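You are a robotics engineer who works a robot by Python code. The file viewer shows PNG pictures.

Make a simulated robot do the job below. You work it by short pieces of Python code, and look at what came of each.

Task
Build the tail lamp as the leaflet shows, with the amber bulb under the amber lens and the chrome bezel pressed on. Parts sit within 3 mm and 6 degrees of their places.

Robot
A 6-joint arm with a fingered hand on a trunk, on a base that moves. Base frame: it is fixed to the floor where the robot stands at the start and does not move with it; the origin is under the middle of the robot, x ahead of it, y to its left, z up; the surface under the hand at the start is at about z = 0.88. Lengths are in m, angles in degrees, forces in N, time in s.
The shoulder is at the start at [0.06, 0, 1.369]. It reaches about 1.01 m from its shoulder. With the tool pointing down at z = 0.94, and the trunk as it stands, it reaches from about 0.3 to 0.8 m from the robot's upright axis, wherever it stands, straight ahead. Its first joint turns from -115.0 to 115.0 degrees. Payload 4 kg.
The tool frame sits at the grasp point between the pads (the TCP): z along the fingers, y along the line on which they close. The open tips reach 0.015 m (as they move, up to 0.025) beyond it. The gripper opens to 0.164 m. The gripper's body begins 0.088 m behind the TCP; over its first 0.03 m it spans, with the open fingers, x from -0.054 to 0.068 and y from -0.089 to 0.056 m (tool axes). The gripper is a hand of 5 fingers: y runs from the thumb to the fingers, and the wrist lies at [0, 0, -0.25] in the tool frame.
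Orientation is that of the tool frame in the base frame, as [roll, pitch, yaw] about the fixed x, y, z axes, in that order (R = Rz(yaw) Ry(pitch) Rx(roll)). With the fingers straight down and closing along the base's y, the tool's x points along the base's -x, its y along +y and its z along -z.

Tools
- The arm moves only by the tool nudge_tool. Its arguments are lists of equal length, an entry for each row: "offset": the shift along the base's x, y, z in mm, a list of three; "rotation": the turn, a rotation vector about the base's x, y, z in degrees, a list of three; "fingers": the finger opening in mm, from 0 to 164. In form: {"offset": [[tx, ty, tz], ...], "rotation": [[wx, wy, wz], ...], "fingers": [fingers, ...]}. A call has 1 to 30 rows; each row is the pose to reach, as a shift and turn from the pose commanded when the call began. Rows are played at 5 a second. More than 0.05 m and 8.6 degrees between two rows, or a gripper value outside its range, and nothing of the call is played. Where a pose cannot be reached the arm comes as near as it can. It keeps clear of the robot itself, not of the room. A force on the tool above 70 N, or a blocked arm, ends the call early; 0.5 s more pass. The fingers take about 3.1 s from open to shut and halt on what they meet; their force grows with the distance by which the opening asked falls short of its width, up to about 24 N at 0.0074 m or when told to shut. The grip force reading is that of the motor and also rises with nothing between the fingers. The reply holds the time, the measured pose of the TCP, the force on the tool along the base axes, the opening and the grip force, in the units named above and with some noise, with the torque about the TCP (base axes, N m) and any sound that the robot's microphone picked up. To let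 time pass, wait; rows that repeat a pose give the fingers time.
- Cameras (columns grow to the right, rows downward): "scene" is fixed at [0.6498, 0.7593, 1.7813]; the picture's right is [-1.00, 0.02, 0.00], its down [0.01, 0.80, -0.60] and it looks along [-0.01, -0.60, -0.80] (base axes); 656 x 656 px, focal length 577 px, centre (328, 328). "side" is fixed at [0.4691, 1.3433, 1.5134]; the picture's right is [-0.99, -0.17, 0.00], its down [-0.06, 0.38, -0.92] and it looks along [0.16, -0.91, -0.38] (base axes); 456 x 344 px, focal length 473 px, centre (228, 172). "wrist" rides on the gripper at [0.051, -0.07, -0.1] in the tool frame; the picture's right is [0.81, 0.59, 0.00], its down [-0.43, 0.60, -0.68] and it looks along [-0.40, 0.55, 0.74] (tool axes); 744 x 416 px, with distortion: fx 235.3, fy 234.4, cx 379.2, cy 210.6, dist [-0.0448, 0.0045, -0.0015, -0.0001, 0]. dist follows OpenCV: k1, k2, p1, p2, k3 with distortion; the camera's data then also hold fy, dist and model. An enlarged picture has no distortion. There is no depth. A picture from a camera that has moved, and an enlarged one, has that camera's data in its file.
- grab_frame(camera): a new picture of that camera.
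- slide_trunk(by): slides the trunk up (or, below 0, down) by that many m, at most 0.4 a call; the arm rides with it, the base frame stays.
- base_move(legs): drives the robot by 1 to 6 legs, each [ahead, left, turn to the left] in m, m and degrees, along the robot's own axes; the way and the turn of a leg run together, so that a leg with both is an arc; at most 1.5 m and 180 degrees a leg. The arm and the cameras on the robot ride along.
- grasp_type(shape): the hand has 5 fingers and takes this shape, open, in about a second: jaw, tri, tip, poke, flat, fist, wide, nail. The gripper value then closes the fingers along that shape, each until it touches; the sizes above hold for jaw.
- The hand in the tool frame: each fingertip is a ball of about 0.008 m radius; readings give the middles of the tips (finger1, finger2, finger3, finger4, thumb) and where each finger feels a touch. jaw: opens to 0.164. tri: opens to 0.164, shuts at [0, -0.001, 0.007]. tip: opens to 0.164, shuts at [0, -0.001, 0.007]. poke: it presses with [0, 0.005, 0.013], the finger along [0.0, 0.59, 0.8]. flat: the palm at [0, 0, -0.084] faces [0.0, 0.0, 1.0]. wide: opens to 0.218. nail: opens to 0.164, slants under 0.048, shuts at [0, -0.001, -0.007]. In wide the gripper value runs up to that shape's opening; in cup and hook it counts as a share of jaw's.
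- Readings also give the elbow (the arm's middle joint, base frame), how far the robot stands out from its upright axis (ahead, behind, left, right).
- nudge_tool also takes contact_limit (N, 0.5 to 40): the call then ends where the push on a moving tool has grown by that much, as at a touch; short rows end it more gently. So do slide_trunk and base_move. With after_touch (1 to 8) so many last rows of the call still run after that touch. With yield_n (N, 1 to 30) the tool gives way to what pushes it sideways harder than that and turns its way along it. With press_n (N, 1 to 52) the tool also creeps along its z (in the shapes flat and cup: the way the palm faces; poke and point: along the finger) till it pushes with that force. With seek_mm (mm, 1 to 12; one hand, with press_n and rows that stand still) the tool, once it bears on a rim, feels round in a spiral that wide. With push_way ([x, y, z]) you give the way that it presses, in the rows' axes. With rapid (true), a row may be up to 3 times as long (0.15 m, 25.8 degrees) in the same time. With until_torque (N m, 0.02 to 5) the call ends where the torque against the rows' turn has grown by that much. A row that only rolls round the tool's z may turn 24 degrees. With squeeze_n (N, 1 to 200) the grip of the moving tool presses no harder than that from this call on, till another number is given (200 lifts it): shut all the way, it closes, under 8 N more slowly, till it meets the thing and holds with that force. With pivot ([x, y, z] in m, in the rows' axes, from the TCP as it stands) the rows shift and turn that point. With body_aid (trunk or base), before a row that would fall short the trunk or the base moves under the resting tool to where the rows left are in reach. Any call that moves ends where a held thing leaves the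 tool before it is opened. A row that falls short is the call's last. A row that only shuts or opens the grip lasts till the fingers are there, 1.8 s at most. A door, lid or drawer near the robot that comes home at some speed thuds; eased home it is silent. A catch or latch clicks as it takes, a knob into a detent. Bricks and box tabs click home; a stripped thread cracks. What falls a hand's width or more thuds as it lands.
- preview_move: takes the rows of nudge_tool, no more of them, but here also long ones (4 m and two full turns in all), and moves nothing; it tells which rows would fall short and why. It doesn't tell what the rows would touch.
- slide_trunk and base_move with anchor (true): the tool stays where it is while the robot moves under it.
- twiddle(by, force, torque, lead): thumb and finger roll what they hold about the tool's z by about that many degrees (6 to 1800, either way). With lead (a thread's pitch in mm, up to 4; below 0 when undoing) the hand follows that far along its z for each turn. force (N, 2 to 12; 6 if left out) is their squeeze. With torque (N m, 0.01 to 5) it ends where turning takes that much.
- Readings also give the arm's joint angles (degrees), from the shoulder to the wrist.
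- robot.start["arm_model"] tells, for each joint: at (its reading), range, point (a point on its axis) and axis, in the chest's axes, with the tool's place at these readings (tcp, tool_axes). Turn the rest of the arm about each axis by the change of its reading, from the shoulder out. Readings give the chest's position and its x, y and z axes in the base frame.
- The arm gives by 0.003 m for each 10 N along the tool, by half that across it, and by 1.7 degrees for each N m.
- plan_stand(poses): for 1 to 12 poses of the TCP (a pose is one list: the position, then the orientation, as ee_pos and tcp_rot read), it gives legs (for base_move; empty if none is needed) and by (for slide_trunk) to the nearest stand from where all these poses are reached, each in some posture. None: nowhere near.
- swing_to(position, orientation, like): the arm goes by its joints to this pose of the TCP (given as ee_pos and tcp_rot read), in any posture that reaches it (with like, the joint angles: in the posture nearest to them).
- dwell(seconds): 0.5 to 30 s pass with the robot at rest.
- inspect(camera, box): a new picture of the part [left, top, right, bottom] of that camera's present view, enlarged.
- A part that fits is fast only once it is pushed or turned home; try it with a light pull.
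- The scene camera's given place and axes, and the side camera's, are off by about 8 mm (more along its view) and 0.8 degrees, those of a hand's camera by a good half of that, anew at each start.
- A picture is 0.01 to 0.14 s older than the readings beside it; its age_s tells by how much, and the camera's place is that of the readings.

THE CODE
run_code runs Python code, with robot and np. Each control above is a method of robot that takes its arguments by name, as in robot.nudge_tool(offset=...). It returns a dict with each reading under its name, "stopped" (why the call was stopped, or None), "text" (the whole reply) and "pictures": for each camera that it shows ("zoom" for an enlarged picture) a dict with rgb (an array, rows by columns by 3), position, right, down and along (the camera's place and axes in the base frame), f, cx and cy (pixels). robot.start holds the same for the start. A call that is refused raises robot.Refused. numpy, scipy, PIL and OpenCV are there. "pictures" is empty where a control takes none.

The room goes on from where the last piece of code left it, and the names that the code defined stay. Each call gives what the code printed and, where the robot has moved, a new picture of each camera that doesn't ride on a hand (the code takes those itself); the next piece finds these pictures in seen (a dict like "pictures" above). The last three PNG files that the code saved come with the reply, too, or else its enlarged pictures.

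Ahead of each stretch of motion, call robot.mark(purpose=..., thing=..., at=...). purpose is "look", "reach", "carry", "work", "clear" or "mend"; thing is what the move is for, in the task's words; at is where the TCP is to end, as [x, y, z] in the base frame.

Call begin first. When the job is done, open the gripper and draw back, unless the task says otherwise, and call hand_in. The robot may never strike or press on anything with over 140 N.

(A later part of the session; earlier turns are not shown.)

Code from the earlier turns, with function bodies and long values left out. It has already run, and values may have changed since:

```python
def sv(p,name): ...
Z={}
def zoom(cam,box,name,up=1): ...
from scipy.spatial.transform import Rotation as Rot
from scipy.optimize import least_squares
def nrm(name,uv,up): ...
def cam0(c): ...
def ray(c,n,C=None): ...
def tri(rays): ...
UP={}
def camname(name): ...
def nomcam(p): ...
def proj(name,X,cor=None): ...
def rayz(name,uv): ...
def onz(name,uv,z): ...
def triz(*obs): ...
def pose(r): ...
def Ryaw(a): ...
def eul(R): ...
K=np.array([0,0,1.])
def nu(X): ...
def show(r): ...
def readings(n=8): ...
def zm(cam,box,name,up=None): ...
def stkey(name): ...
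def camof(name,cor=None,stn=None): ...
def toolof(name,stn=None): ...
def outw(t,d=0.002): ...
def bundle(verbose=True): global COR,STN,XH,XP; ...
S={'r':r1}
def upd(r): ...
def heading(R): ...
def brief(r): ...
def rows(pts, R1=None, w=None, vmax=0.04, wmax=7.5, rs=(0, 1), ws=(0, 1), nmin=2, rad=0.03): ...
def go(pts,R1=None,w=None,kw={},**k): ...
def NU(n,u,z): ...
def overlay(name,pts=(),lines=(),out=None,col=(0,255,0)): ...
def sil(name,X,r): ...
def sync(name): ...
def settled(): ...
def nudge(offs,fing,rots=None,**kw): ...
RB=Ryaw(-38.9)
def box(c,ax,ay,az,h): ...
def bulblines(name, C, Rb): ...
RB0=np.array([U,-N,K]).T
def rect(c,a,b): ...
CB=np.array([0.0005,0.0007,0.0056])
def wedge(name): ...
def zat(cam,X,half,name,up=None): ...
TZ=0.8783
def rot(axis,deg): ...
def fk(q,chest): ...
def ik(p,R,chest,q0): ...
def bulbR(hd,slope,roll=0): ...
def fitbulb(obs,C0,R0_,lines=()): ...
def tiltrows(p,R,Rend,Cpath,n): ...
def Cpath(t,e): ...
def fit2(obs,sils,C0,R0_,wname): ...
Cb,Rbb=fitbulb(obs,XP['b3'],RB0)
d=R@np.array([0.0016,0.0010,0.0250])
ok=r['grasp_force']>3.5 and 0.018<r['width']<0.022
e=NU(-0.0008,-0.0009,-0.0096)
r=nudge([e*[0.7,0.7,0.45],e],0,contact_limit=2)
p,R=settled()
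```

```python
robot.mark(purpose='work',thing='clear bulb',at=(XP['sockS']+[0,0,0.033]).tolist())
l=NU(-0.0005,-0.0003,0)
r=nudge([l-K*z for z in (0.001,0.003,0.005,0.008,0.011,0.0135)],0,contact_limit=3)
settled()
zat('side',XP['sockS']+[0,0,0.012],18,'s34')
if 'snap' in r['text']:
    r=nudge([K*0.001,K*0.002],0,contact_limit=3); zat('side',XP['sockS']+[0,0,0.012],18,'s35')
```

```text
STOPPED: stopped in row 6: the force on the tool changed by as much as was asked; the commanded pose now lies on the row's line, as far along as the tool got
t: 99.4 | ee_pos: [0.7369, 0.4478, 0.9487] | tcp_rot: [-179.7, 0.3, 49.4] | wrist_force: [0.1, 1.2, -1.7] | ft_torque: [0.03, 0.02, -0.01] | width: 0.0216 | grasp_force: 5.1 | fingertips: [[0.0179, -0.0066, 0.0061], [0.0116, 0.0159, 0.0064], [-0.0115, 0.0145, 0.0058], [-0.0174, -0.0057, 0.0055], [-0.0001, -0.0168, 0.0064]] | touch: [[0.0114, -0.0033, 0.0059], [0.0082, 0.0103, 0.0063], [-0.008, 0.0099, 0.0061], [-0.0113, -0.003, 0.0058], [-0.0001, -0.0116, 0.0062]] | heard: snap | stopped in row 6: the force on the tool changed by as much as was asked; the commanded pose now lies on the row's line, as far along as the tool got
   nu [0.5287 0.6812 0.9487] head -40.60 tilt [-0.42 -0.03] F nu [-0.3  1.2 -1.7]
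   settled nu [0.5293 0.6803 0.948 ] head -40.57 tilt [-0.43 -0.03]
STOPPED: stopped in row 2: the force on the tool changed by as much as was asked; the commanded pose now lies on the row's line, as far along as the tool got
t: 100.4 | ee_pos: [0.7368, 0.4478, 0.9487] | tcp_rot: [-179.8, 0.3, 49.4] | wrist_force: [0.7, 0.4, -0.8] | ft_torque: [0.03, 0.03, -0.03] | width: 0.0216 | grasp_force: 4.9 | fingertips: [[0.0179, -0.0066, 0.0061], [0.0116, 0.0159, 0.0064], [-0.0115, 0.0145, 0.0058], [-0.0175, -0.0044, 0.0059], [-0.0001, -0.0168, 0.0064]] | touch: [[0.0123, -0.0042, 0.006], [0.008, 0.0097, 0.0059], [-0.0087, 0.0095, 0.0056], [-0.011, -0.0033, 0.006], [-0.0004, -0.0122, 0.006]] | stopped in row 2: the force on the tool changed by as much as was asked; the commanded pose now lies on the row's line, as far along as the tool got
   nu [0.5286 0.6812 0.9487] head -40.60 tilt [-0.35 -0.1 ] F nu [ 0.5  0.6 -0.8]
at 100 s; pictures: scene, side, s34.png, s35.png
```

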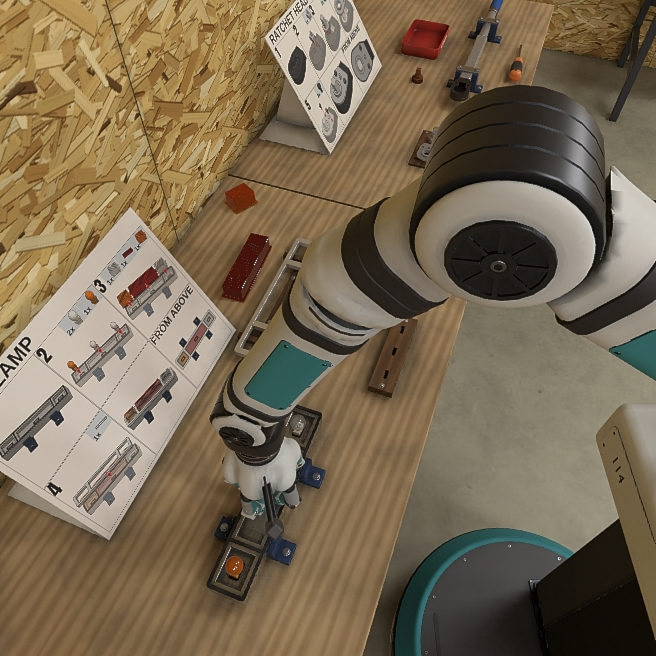

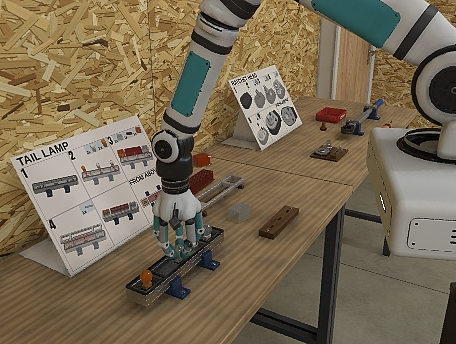

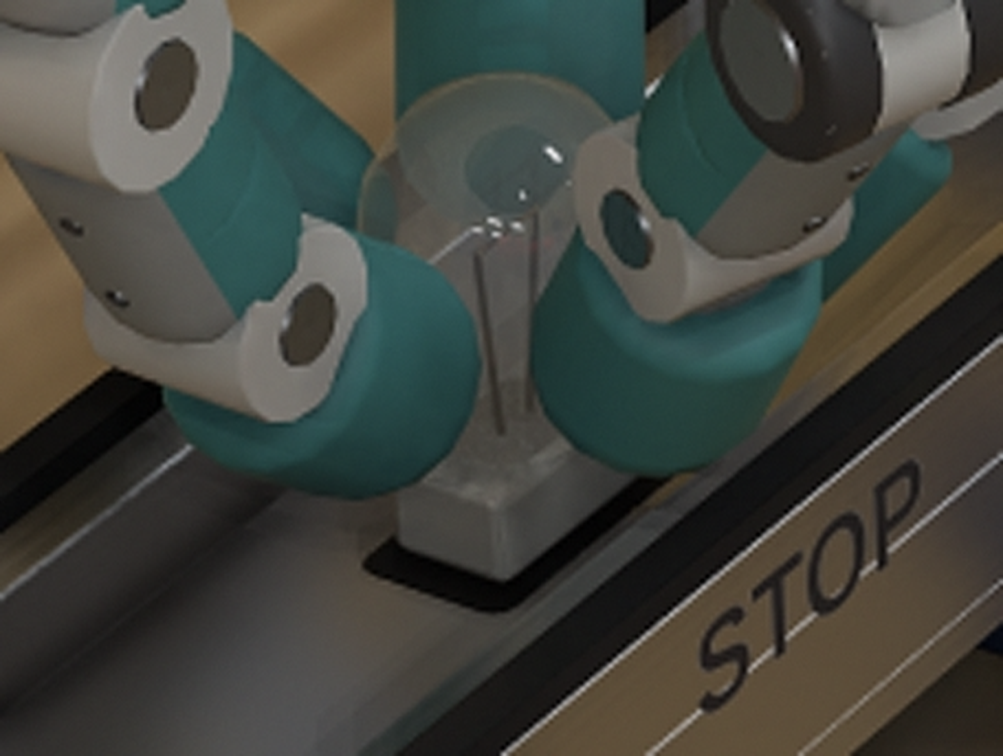

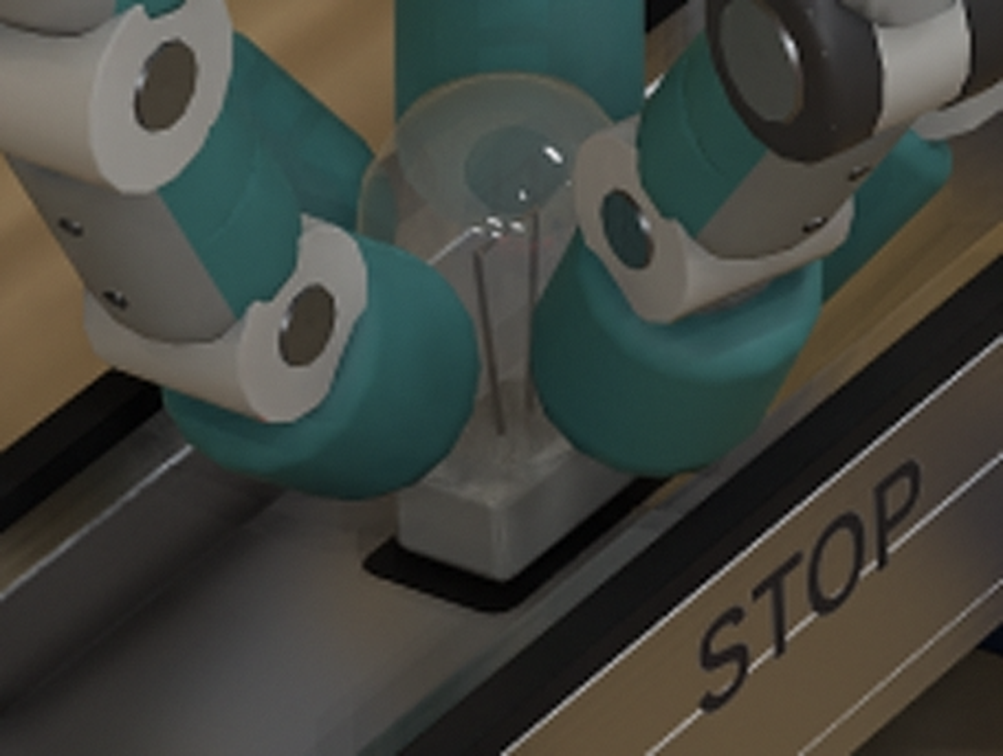

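```python
zm('side',[120,40,230,170],'s_wall'); zm('scene',[90,20,290,250],'c_wall')
ZL=0.925
HC=(XP['sockS']+ (XP['sockT']+XP['sockB'])/2)/2; print('housing centre',nu(HC))
for nm,uv,z in [('T in',(329,685),0.928),('T in',(473,739),0.928),('T in',(389,946),0.928),('T in',(238,887),0.928),('B in',(623,52),0.928),('B in',(747,93),0.928),('B in',(681,247),0.928),('B in',(548,203),0.928),('S in',(543,213),0.928),('S in',(676,258),0.928),('S in',(477,724),0.928),('S in',(333,671),0.928)]:
    print(nm,((nu(onz('housing',uv,z))-nu(HC))*1000).round(1)[:2])
def lensfit(obs,c0,a0,dims0):
    def f(x):
        c=np.array([x[0],x[1],x[2]]); a=np.radians(x[3]); ax=np.array([np.cos(a),np.sin(a),0]); ay=np.cross(K,ax); out=[]
        for n,uv,(i,j,k) in obs:
            hl,hw,z={'t':(x[4],x[5],x[6]),'fb':(x[7],x[8],0),'ft':(x[7],x[8],x[9])}[k]
            X=c+i*hl*ax+j*hw*ay+z*K; o,R_=camof(n); D=(X-o)@R_[:,2]; out+=list((proj(n,X)-uv)/UP[n]/Z[n]['f']*D*1000)
        out+=[(x[2]-TZ)*1000,(x[9]-0.003)*300]
        return np.array(out)
    s=least_squares(f,[c0[0],c0[1],TZ,a0]+dims0,x_scale=[1e-3]*3+[1]+[1e-3]*6); print(np.abs(s.fun).max().round(2),s.x[:3],nu(s.x[:3]),'ang',s.x[3].round(2),(s.x[4:]*1000).round(1)); return s.x
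amb=[('lens',(228,133),(1,-1,'t')),('lens',(370,57),(-1,-1,'t')),('lens',(448,124),(-1,1,'t')),('lens',(304,201),(1,1,'t')),('lens',(315,298),(1,1,'fb')),('lens',(223,207),(1,-1,'ft')),('lens',(478,203),(-1,1,'ft')),
('s_lens',(280,102),(1,-1,'t')),('s_lens',(403,77),(-1,-1,'t')),('s_lens',(455,112),(-1,1,'t')),('s_lens',(329,139),(1,1,'t')),('s_lens',(325,222),(1,1,'fb')),('s_lens',(471,185),(-1,1,'ft')),('s_lens',(268,177),(1,-1,'ft'))]
LA=lensfit(amb,[0.84,-0.247],40,[0.0255,0.02,0.032,0.029,0.023,0.003])
red=[('lens',(205,840),(1,-1,'t')),('lens',(424,438),(-1,-1,'t')),('lens',(556,468),(-1,1,'t')),('lens',(349,873),(1,1,'t')),('lens',(372,966),(1,1,'fb')),('lens',(201,916),(1,-1,'ft')),('lens',(585,536),(-1,1,'ft')),
('s_lens',(141,403),(1,-1,'t')),('s_lens',(385,239),(-1,-1,'t')),('s_lens',(485,259),(-1,1,'t')),('s_lens',(249,422),(1,1,'t')),('s_lens',(257,525),(1,1,'fb')),('s_lens',(502,337),(-1,1,'ft')),('s_lens',(127,489),(1,-1,'ft')),
('wB',(331,428),(1,-1,'t')),('wB',(411,410),(1,1,'t')),('wB',(137,199),(-1,-1,'t')),('wB',(232,177),(-1,1,'t'))]
LR=lensfit(red,[0.81,-0.04],72,[0.076,0.02,0.032,0.08,0.023,0.003])
clr=[('bulbs',(36,391),(1,-1,'t')),('bulbs',(172,231),(-1,-1,'t')),('bulbs',(323,311),(-1,1,'t')),('bulbs',(188,477),(1,1,'t')),('bulbs',(193,583),(1,1,'fb')),('bulbs',(12,470),(1,-1,'ft')),('bulbs',(346,385),(-1,1,'ft')),
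('s_bulbs',(97,259),(1,-1,'t')),('s_bulbs',(235,191),(-1,-1,'t')),('s_bulbs',(346,239),(-1,1,'t')),('s_bulbs',(209,307),(1,1,'t')),('s_bulbs',(209,430),(1,1,'fb')),('s_bulbs',(74,360),(1,-1,'ft')),('s_bulbs',(367,338),(-1,1,'ft')),('wF',(742,316),(1,-1,'t')),('wF',(850,314),(1,1,'t'))]
LC=lensfit(clr,[0.641,0.149],55,[0.0255,0.02,0.032,0.029,0.023,0.003])
```

```text
housing centre [0.5297 0.6805 0.9139]
T in [23.1 85.8]
T in [-24.8  85. ]
T in [-25.8 146.3]
T in [ 22.6 147.2]
B in [  21.9 -146.6]
B in [ -24.9 -146.8]
B in [-24.7 -85.2]
B in [ 23.7 -84.4]
S in [ 23.9 -80.4]
S in [-24.6 -80.9]
S in [-24.1  80.6]
S in [23.8 81.6]
1.05 [ 0.8409 -0.2469  0.8781] [0.8736 0.0693 0.8781] ang 39.69 [25.8 20.1 31.5 30.  23.9  2.1]
0.83 [ 0.8107 -0.0398  0.8781] [0.7716 0.252  0.8781] ang 72.11 [75.9 19.8 32.1 79.8 24.   2.7]
0.47 [0.6411 0.1486 0.878 ] [0.5459 0.3675 0.878 ] ang 55.24 [25.9 19.6 31.7 30.  23.8  2.7]
at 100 s; pictures: s_wall.png, c_wall.png
```

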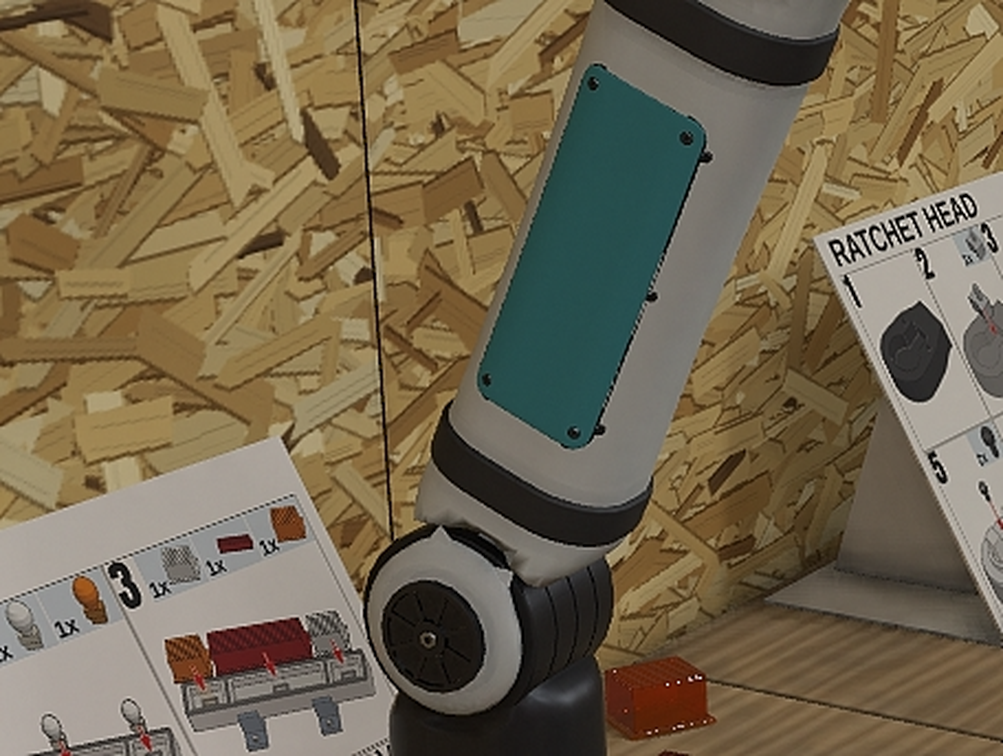

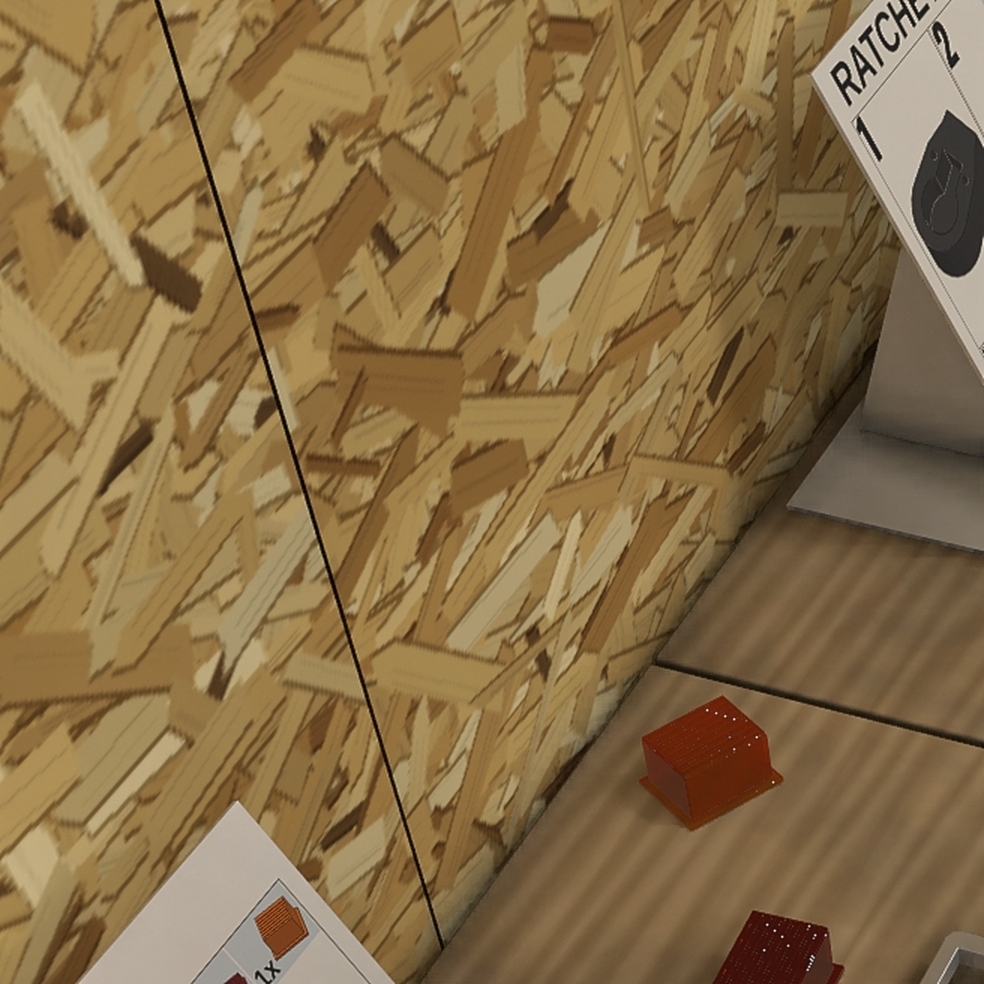

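```python
for a,b in [((134,287),(300,141)),((200,295),(340,165)),((153,428),(283,238)),((186,742),(298,412))]:
    x=triz(('c_wall',a),('s_wall',b)); print(nu(x[0]),x[1])
print('back edge',nu(onz('wall',(541,321),TZ)),nu(onz('wall',(201,790),TZ)))
# table leg: front faces from the side picture (vertical edges) assuming they are inset from the front edge
for uv in [(440,250),(492,200),(522,150)]:
    o,d=rayz('s_legs',uv); print([nu(o+d*t).round(3) for t in (1.3,1.4,1.5)])
o,d=rayz('s_legs',(716,376)); print('far leg foot',nu(o+d*(0-o[2])/d[2])); o,d=rayz('s_legs',(684,370)); print(nu(o+d*(0-o[2])/d[2]))
print(S['r']['robot x, y, heading'],S['r']['stands out'],S['r']['chest position'])
for st in [(0.17,0.40),(0.20,0.40),(0.18,0.37)]:
  for hd in (0,):
    ch=NU(st[0],st[1],1.368)
    for nm,pp,h in [('amb',[0.8409,-0.2469,0.905],-50.3),('amb up',[0.8409,-0.2469,0.99],-50.3),('clr',[0.6411,0.1486,0.905],-34.8),('B',XP['sockB']+[0,0,0.04],-20.9),('bez',NU(0.674,0.30,0.90),-20.9)]:
        q,c=ik(np.array(pp),Ryaw(h),ch,[30,60,0,80,0,40,0]); print(st,nm,q.round(0),round(c,1))
```

```text
[0.9537 0.2768 1.2663] [np.float64(1.09), np.float64(1.09)]
[0.9472 0.2522 1.2502] [np.float64(0.56), np.float64(0.56)]
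[0.9553 0.2922 1.2168] [np.float64(0.51), np.float64(0.51)]
[0.8987 0.3733 1.1481] [np.float64(11.32), np.float64(11.32)]
back edge [ 0.9463 -0.0041  0.8783] [0.9466 0.2294 0.8783]
[array([0.301, 0.33 , 0.894]), array([0.328, 0.246, 0.846]), array([0.354, 0.162, 0.798])]
[array([0.279, 0.307, 0.924]), array([0.303, 0.221, 0.878]), array([0.328, 0.135, 0.833])]
[array([0.268, 0.289, 0.953]), array([0.292, 0.202, 0.91 ]), array([0.316, 0.115, 0.866])]
far leg foot [ 0.3546 -1.0945  0.    ]
[ 0.3954 -1.0883  0.    ]
[0.1888, 0.5843, -0.3] [0.612, 0.316, 0.308, 0.308] [0.191, 0.5872, 1.3681]
(0.17, 0.4) amb [ 49. 100.   0.  12.  -0.  67.   1.] 8.7
(0.17, 0.4) amb up [49. 83.  0. 32. -0. 65.  1.] 0.0
(0.17, 0.4) clr [ 30.  51.   0. 131.   1.  -2.   4.] 0.0
(0.17, 0.4) B [ -4.  42.   0. 133.   0.   5.  25.] 0.0
(0.17, 0.4) bez [ 36.  57.   0. 107.  -0.  16. -15.] 0.0
(0.2, 0.4) amb [51. 87.  0. 37. -0. 56. -0.] 0.0
(0.2, 0.4) amb up [51. 75.  0. 48. -0. 57. -0.] 0.0
(0.2, 0.4) clr [ 31.  51.   0. 135.   0.  -6.   3.] 0.0
(0.2, 0.4) B [ -7.  41.   0. 137.   0.   1.  27.] 0.0
(0.2, 0.4) bez [ 37.  55.   0. 112.  -0.  12. -16.] 0.0
(0.18, 0.37) amb [48. 88.  0. 34. -0. 57.  3.] 0.0
(0.18, 0.37) amb up [48. 75.  0. 46. -0. 58.  3.] 0.0
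(0.18, 0.37) clr [ 25.  51.   0. 133.   0.  -4.   9.] 0.0
(0.18, 0.37) B [-10.  42.   0. 132.   0.   5.  30.] 0.0
(0.18, 0.37) bez [ 33.  56.   0. 110.  -0.  14. -12.] 0.0
at 100 s; pictures: none, as the robot has not moved
```

```python
robot.mark(purpose='clear',thing='clear bulb',at=(XP['sockS']+[0,0,0.09]).tolist())
r=nudge([[0,0,0]],38)
p,R=settled(); S['p'],S['R']=p,R
def lenslines(c,a,hl,hw=0.0199,H=0.032,Rl=None):
    ax=np.array([np.cos(np.radians(a)),np.sin(np.radians(a)),0]); ay=np.cross(K,ax); az=K
    if Rl is not None: ax,ay,az=Rl.T
    return box(c+az*(H+0.0027)/2,ax,ay,az,(hl,hw,(H-0.0027)/2))+box(c+az*0.00135,ax,ay,az,(hl+0.004,hw+0.004,0.00135))
RC=Ryaw(LC[3]-90)
G=LC[:3]+K*0.0255+RC[:,1]*0.003
robot.mark(purpose='reach',thing='clear lens',at=G.tolist())
a=p.copy(); a[2]=1.0; b=G.copy(); b[2]=0.995; c=G+K*0.038
r=go([a,b,c],RC,68,vmax=0.04,rad=0.025,rs=(0.15,1),ws=(0.15,0.9))
p,R=settled()
zm('wrist',[280,90,480,270],'wn'); overlay('wn',[],lenslines(LC[:3],LC[3],0.0259),out='wn_o')
zat('side',HC+[0,0,0.01],62,'s36')
```

```text
t: 101.8 | ee_pos: [0.7354, 0.4473, 0.9497] | tcp_rot: [-179.8, 0.3, 49.4] | wrist_force: [0.2, -0.7, -1.0] | mean force: [0.69, 0.55, -0.29] | ft_torque: [0.03, -0.01, 0.0] | width: 0.0379 | grasp_force: 0.1 | fingertips: [[0.0256, -0.0079, 0.0069], [0.0159, 0.0221, 0.0056], [-0.0152, 0.0223, 0.0069], [-0.0254, -0.0081, 0.0062], [0.0002, -0.027, 0.0068]]
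   nu [0.5274 0.6802 0.9497] head -40.60 tilt [-0.35 -0.1 ] F nu [ 0.4 -0.6 -1. ]
   settled nu [0.5277 0.678  0.9479] head -40.57 tilt [-0.35 -0.03]
t: 105.5 | ee_pos: [0.6451, 0.1493, 0.9425] | tcp_rot: [179.8, -0.2, 55.3] | wrist_force: [0.7, -0.2, -0.2] | ft_torque: [0.02, 0.01, -0.02] | width: 0.0677 | grasp_force: 0.0 | fingertips: [[0.0402, -0.0128, 0.0065], [0.0247, 0.0336, 0.0079], [-0.0249, 0.034, 0.0071], [-0.0403, -0.0137, 0.006], [0.0003, -0.0426, 0.0068]]
   nu [0.5494 0.3696 0.9425] head -34.70 tilt [0.28 0.05] F nu [ 0.7  0.1 -0.2]
   rows 13 err mm [1.5 2.4 1. ]
   settled nu [0.5496 0.3677 0.9411] head -34.55 tilt [0.36 0.22]
at 106 s; pictures: scene, side, wn.png, wn_o.png, s36.png
```

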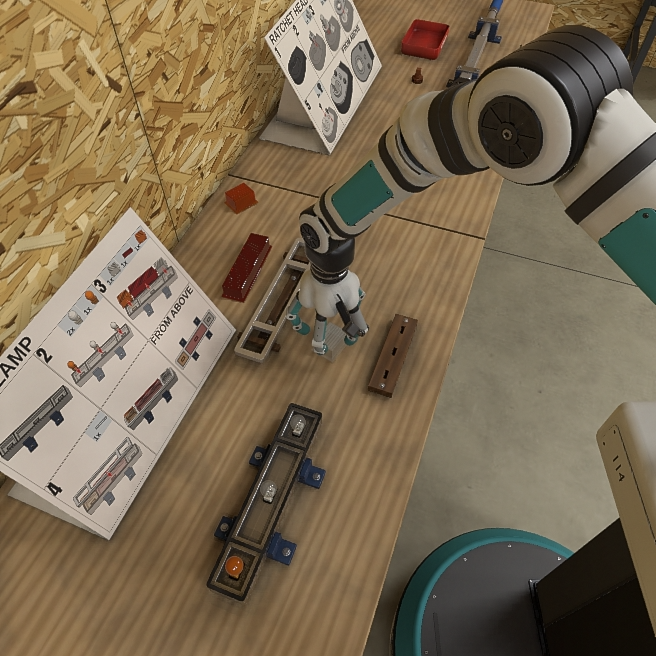

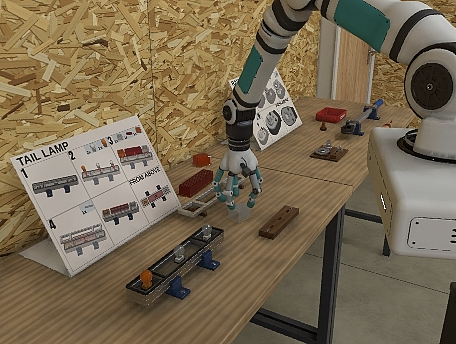

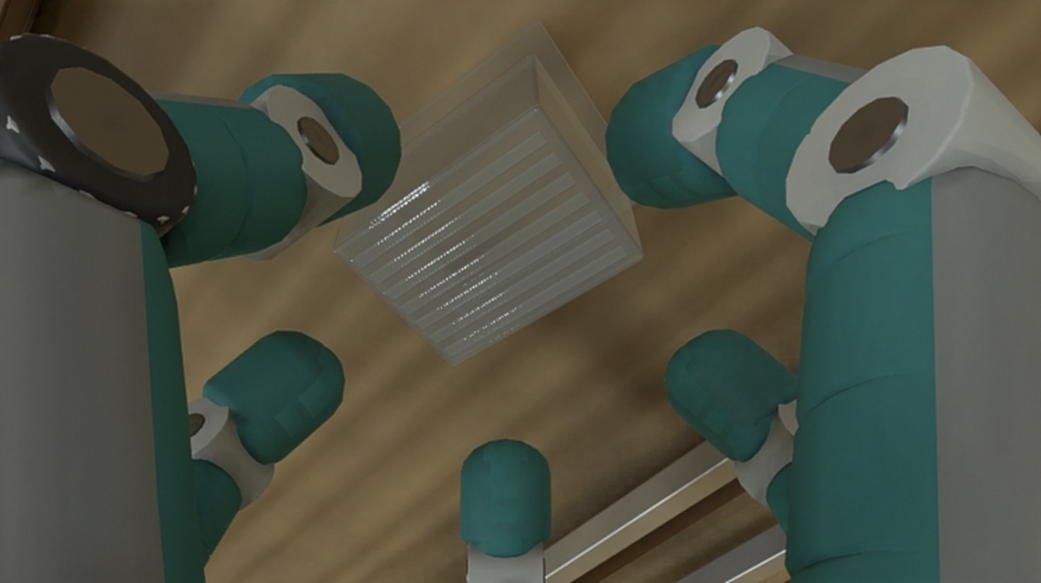

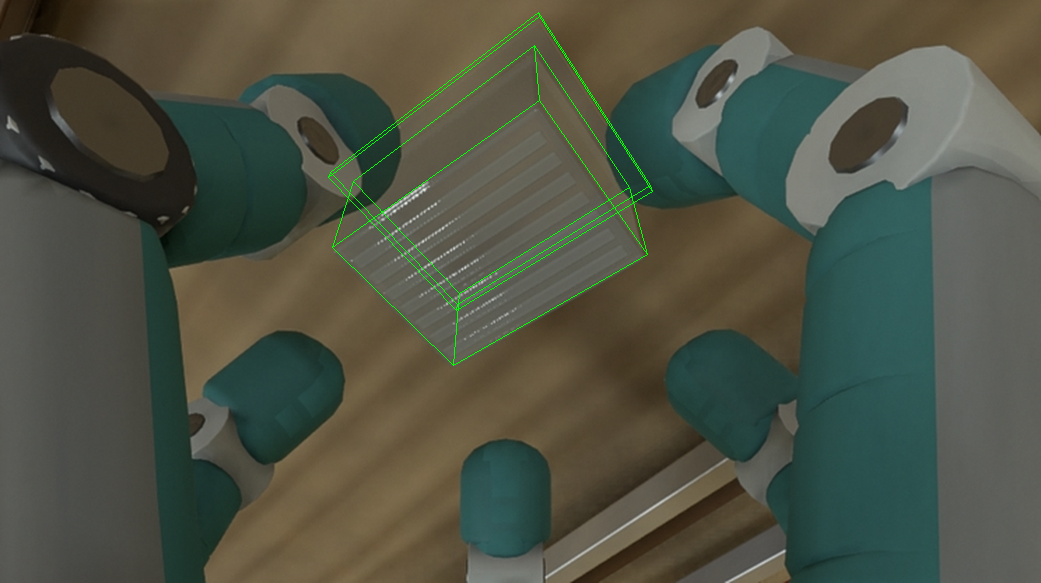

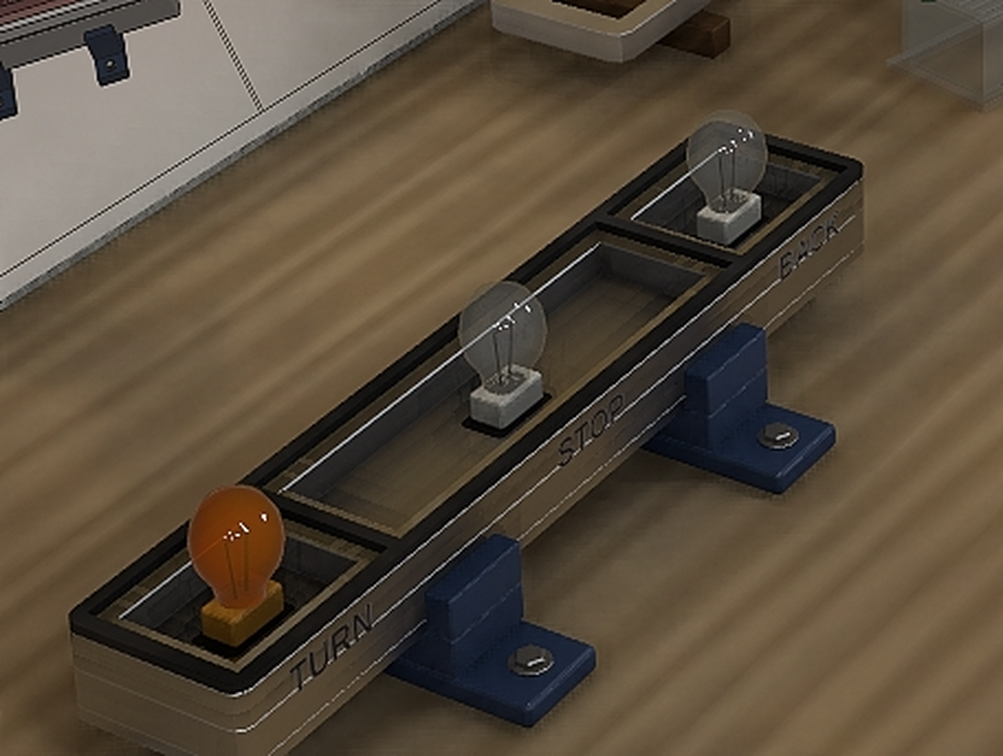

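```python
S['p']=(p+pose(S['r'])[0]-K*0.001)/2; S['R']=R
r=go([G],RC,66,vmax=0.016,kw=dict(contact_limit=4))
if not r['stopped']:
    r=nudge([[0,0,0]]*4,0,squeeze_n=7)
p,R=settled()
zm('wrist',[280,110,480,290],'wo'); overlay('wo',[],lenslines(LC[:3],LC[3],0.0259),out='wo_o')
zat('side',LC[:3]+[0,0,0.02],30,'s37')
```

```text
t: 107.4 | ee_pos: [0.6429, 0.1477, 0.904] | tcp_rot: [-179.8, 0.4, 55.3] | wrist_force: [-0.6, -0.6, 0.3] | ft_torque: [0.0, 0.01, -0.02] | width: 0.0661 | grasp_force: 0.1 | fingertips: [[0.0391, -0.0126, 0.0058], [0.0245, 0.0332, 0.0058], [-0.0241, 0.0343, 0.0072], [-0.0394, -0.012, 0.0062], [0.0004, -0.0409, 0.0078]]
   nu [0.5479 0.3673 0.904 ] head -34.70 tilt [-0.39 -0.21] F nu [-0.3 -0.8  0.3]
   rows 4 err mm [-0.7  0.8  0.5]
t: 109.4 | ee_pos: [0.6429, 0.1479, 0.9044] | tcp_rot: [-179.8, 0.4, 55.3] | wrist_force: [0.1, -0.2, -1.0] | mean force: [-0.02, 0.0, 0.33] | ft_torque: [0.0, 0.0, -0.04] | width: 0.0448 | grasp_force: 7.0 | fingertips: [[0.0324, -0.0101, 0.0067], [0.0161, 0.0236, 0.0058], [-0.0159, 0.0224, 0.0058], [-0.0312, -0.0094, 0.0054], [-0.0006, -0.0298, 0.006]] | touch: [[0.0262, -0.01, 0.0061], [0.0158, 0.0167, 0.0059], [-0.0158, 0.0169, 0.0057], [-0.0258, -0.0089, 0.0067], [-0.0007, -0.0233, 0.0059]]
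   nu [0.5478 0.3675 0.9044] head -34.70 tilt [-0.39 -0.21] F nu [ 0.2 -0.2 -1. ]
   settled nu [0.5482 0.3663 0.903 ] head -34.68 tilt [-0.43 -0.18]
at 109 s; pictures: scene, side, wo.png, wo_o.png, s37.png
```

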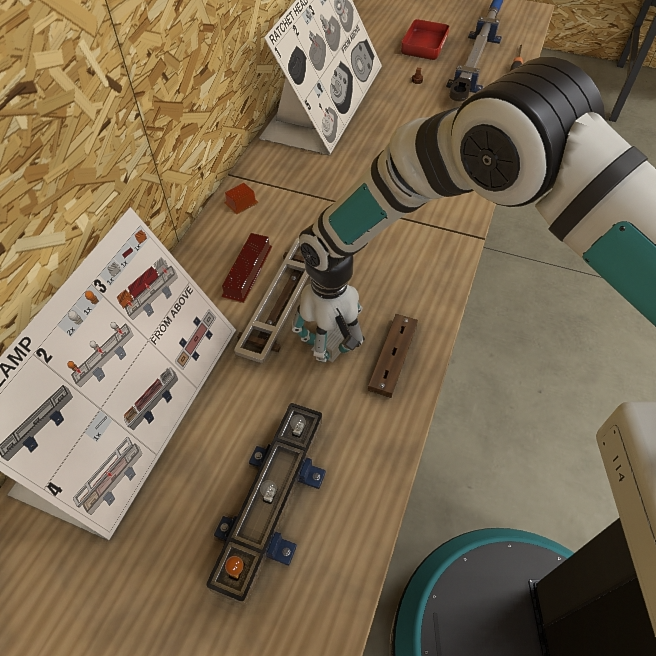

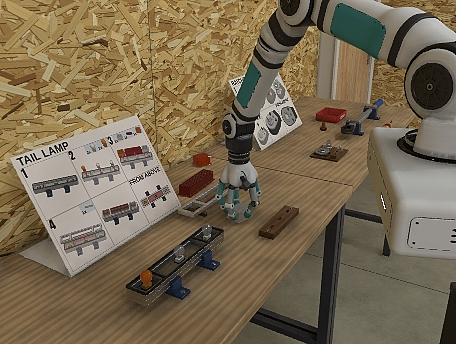

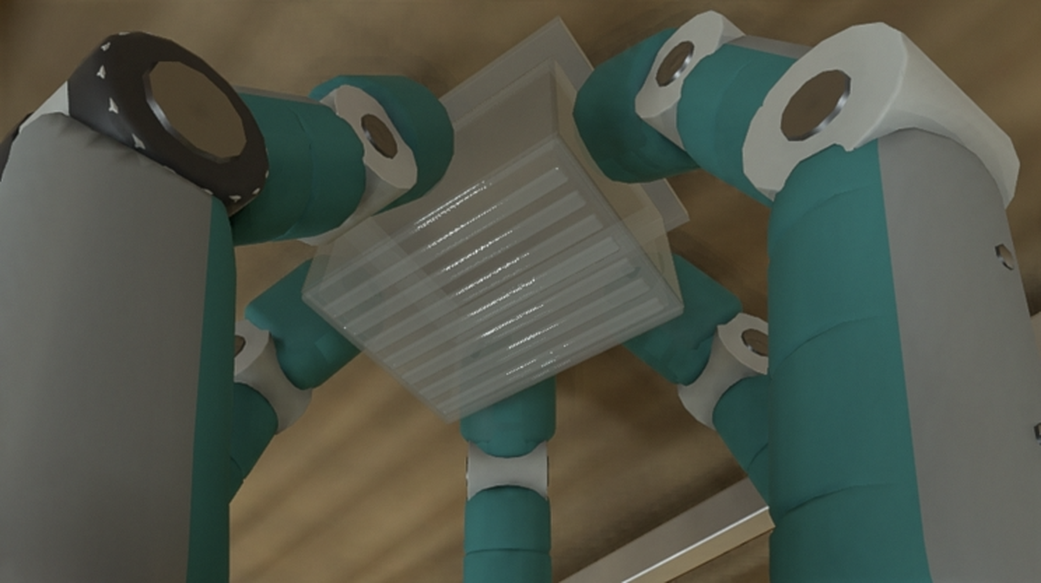

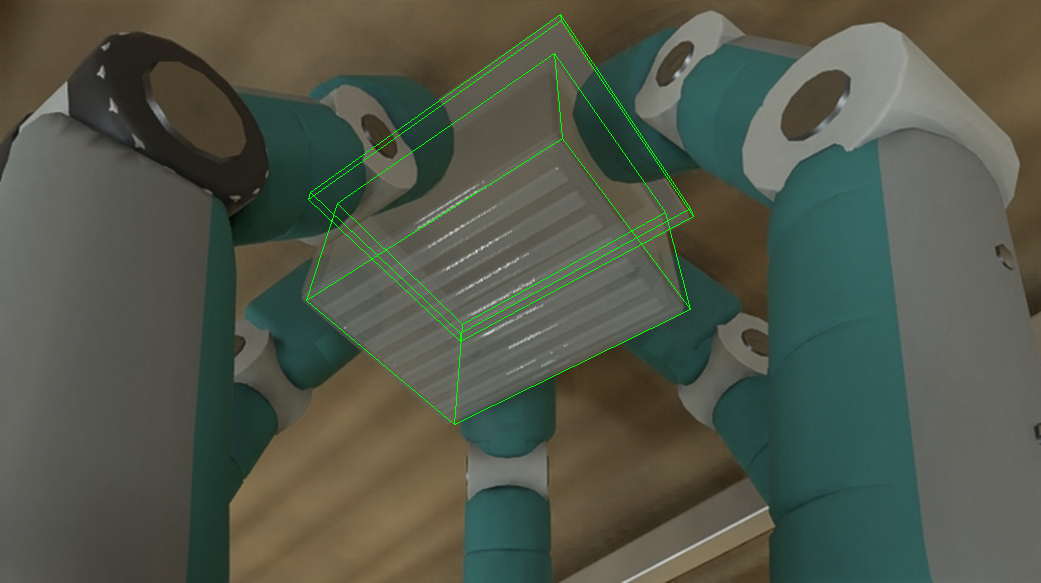

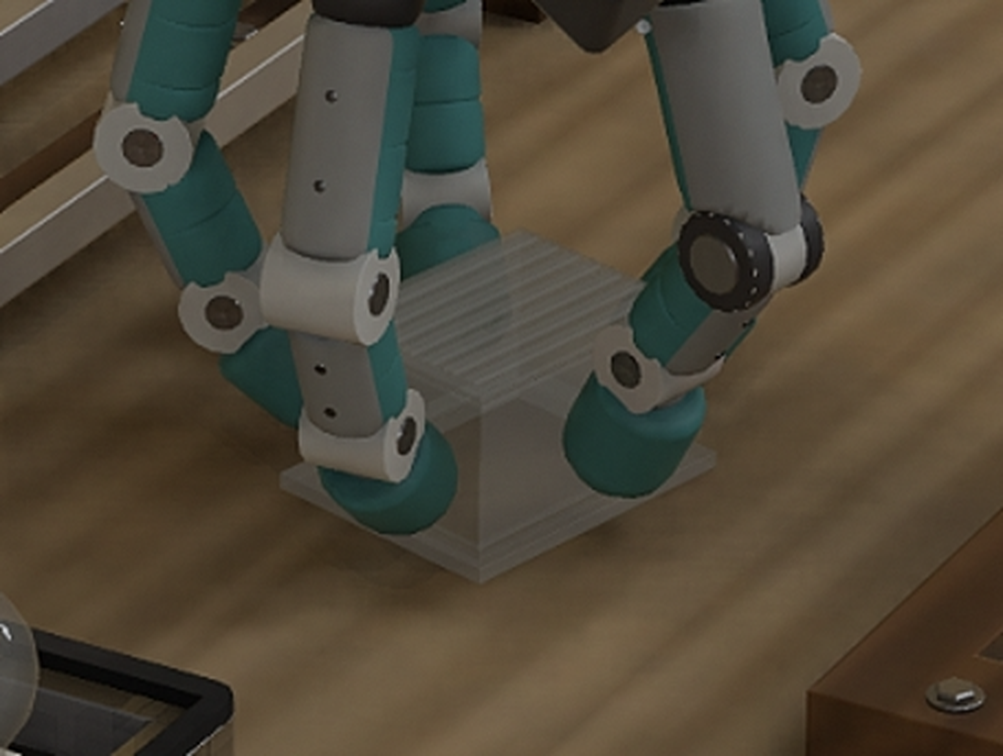

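```python
def lensR(a): ax=np.array([np.cos(np.radians(a)),np.sin(np.radians(a)),0]); return np.array([ax,np.cross(K,ax),K]).T
def fitrigid(obs,C0,R0_,wshift=False,prior=None):
    def f(x):
        C=C0+x[:3]; Rb=Rot.from_rotvec(x[3:6]).as_matrix()@R0_; out=list(x[6:9]/0.001*(0.3 if wshift else 100))
        if prior: out+=list(x[:3]/prior[0]*0.25)+list(x[3:6]/np.radians(prior[1])*0.25)
        for n,uv,q in obs:
            X=C+Rb@np.array(q)+(x[6:9] if camname(n)=='wrist' else 0); o,R_=camof(n); D=(X-o)@R_[:,2]
            out+=list((proj(n,X)-uv)/UP[n]/Z[n]['f']*D*1000)
        return np.array(out)
    s=least_squares(f,np.zeros(9),x_scale=[1e-3]*3+[0.03]*3+[1e-3]*3); print('   res mm max',np.abs(s.fun[3:]).max().round(2),'wrist shift',(nu(s.x[6:9])*1000).round(1))
    return C0+s.x[:3],Rot.from_rotvec(s.x[3:6]).as_matrix()@R0_
lT=np.array([0.0002,-0.0032,0.0254]); lR=R.T@lensR(LC[3])
Rt=RB0@lR.T; print(heading(Rt),np.degrees(Rt[:2,2]))
ZL=0.9250
seat=XP['sockB'].copy(); seat[2]=ZL
T=seat-Rt@lT
robot.mark(purpose='carry',thing='clear lens',at=T.tolist())
S['p'],S['R']=p,R
a=p.copy(); a[2]=1.0; b=T.copy(); b[2]=1.0; c=T+K*0.009
r=go([a,b,c],Rt,0,vmax=0.026,rad=0.018,rs=(0.15,0.75))
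p,R=settled()
zm('wrist',[290,100,470,260],'wp'); zat('side',seat+[0,0,0.015],30,'s38')
Cl=p+R@lT; Rl=R@lR; print(nu(Cl-seat)*1000)
def recess(c,hl): return [rect(c+K*0.003,hl+0.0045,0.0245),rect(c,hl+0.0045,0.0245)]
for nm in ['wp','s38']: overlay(nm,[],lenslines(Cl,0,0.026,0.02,Rl=Rl)[6:8]+recess(seat,0.026)[:1],out=nm+'_o')
```

```text
-20.82277068033817 [-0.3698 -0.2768]
t: 113.5 | ee_pos: [0.6996, 0.3382, 0.9604] | tcp_rot: [-179.7, 0.1, 69.2] | wrist_force: [0.1, 0.4, -0.3] | ft_torque: [-0.01, -0.02, 0.02] | width: 0.0443 | grasp_force: 6.8 | fingertips: [[0.0312, -0.0102, 0.0068], [0.0172, 0.0225, 0.0058], [-0.0161, 0.0216, 0.0065], [-0.0312, -0.0094, 0.0054], [-0.0006, -0.0298, 0.006]] | touch: [[0.0258, -0.0092, 0.0066], [0.0182, 0.0164, 0.0061], [-0.016, 0.0171, 0.0063], [-0.0256, -0.0107, 0.0057], [0.0001, -0.0231, 0.0058]]
   nu [0.5329 0.5655 0.9604] head -20.80 tilt [-0.32  0.01] F nu [-0.   0.4 -0.3]
   rows 16 err mm [0.3 0.8 1. ]
   settled nu [0.5339 0.565  0.9603] head -20.87 tilt [-0.14 -0.03]
[0.9999 0.5208 9.9152]
at 114 s; pictures: scene, side, s38.png, wp_o.png, s38_o.png
```

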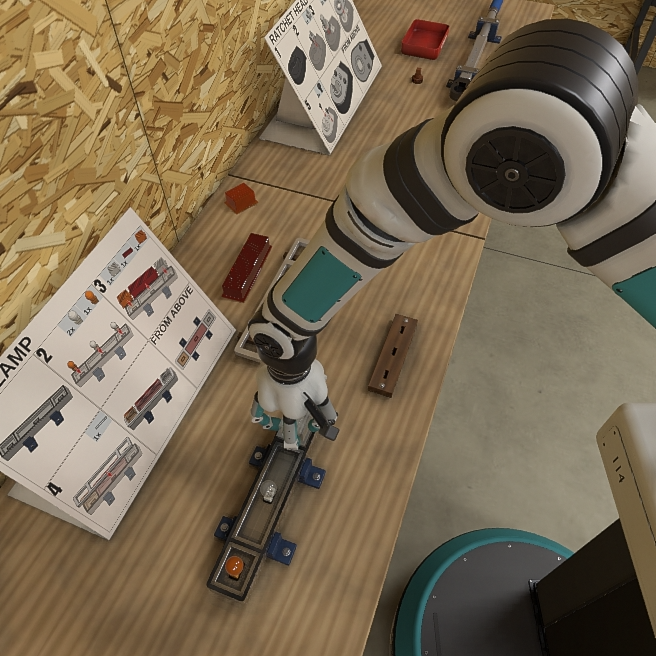

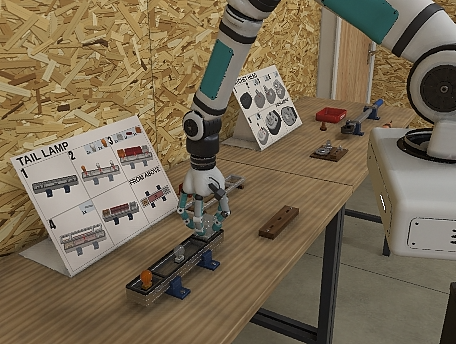

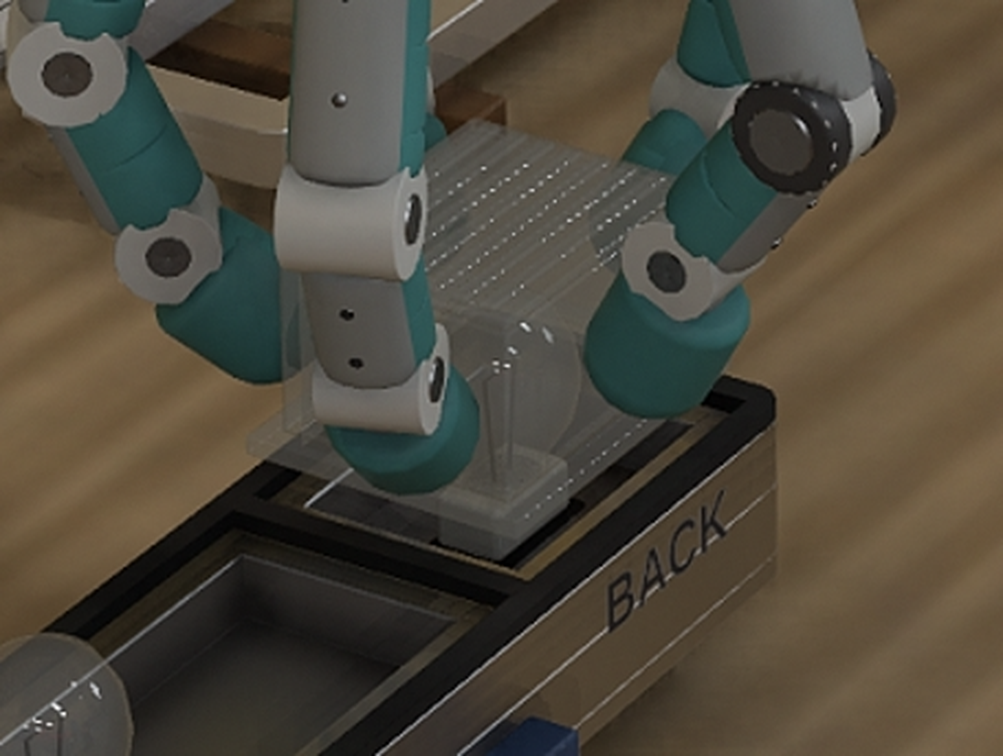

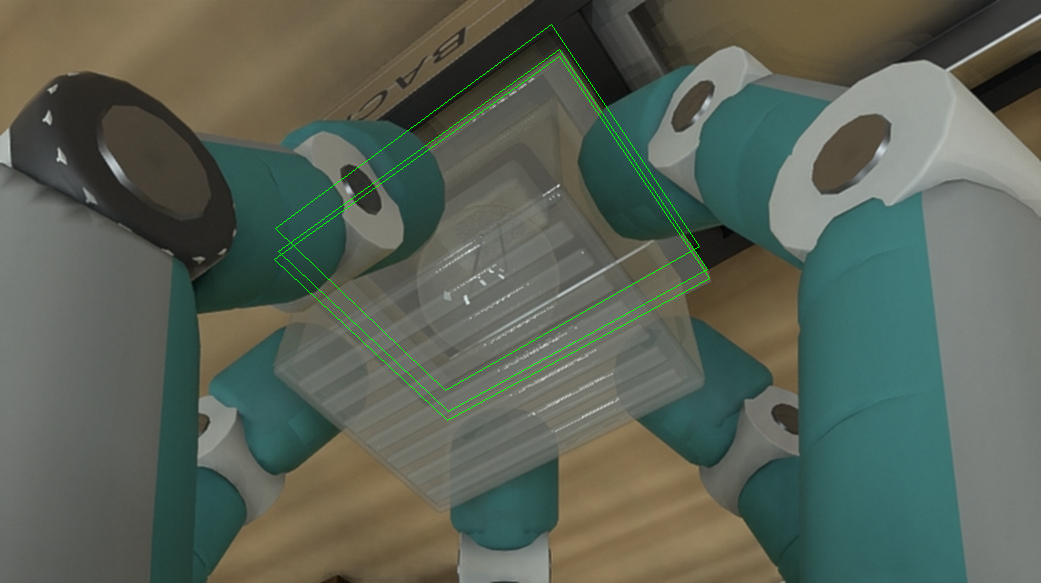

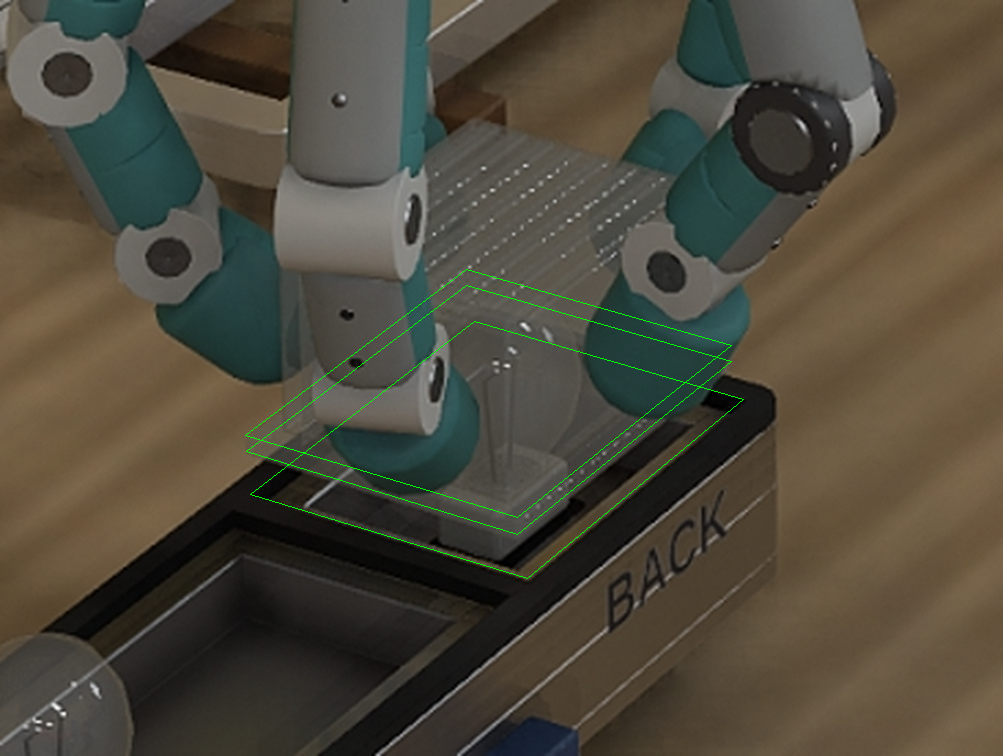

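```python
l=NU(-0.0007,-0.0004,0)
r=nudge([l-K*z for z in (0.003,0.0055,0.0075,0.0095,0.011,0.0125)],0,contact_limit=4)
p,R=settled(); print(nu(p+R@lT-seat)*1000)
zm('wrist',[290,100,470,260],'wq'); zat('side',seat+[0,0,0.008],24,'s39')
```

```text
STOPPED: stopped in row 6: the force on the tool changed by as much as was asked; the commanded pose now lies on the row's line, as far along as the tool got
t: 115.4 | ee_pos: [0.6994, 0.3379, 0.951] | tcp_rot: [-179.7, 0.1, 69.2] | wrist_force: [-0.7, 0.0, 0.8] | ft_torque: [0.01, 0.04, 0.03] | width: 0.0447 | grasp_force: 7.6 | fingertips: [[0.0312, -0.0102, 0.0068], [0.0172, 0.0225, 0.0058], [-0.0161, 0.0216, 0.0065], [-0.0312, -0.0094, 0.0054], [-0.0006, -0.0298, 0.006]] | touch: [[0.0263, -0.0103, 0.0066], [0.0178, 0.0165, 0.006], [-0.0165, 0.0173, 0.0065], [-0.0258, -0.0098, 0.0064], [-0.0006, -0.0226, 0.0064]] | stopped in row 6: the force on the tool changed by as much as was asked; the commanded pose now lies on the row's line, as far along as the tool got
   nu [0.5328 0.5652 0.951 ] head -20.80 tilt [-0.32  0.01] F nu [-0.7 -0.2  0.8]
   settled nu [0.533  0.5647 0.9502] head -20.80 tilt [-0.24  0.01]
[ 0.0941  0.2187 -0.2187]
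at 115 s; pictures: scene, side, wq.png, s39.png
```

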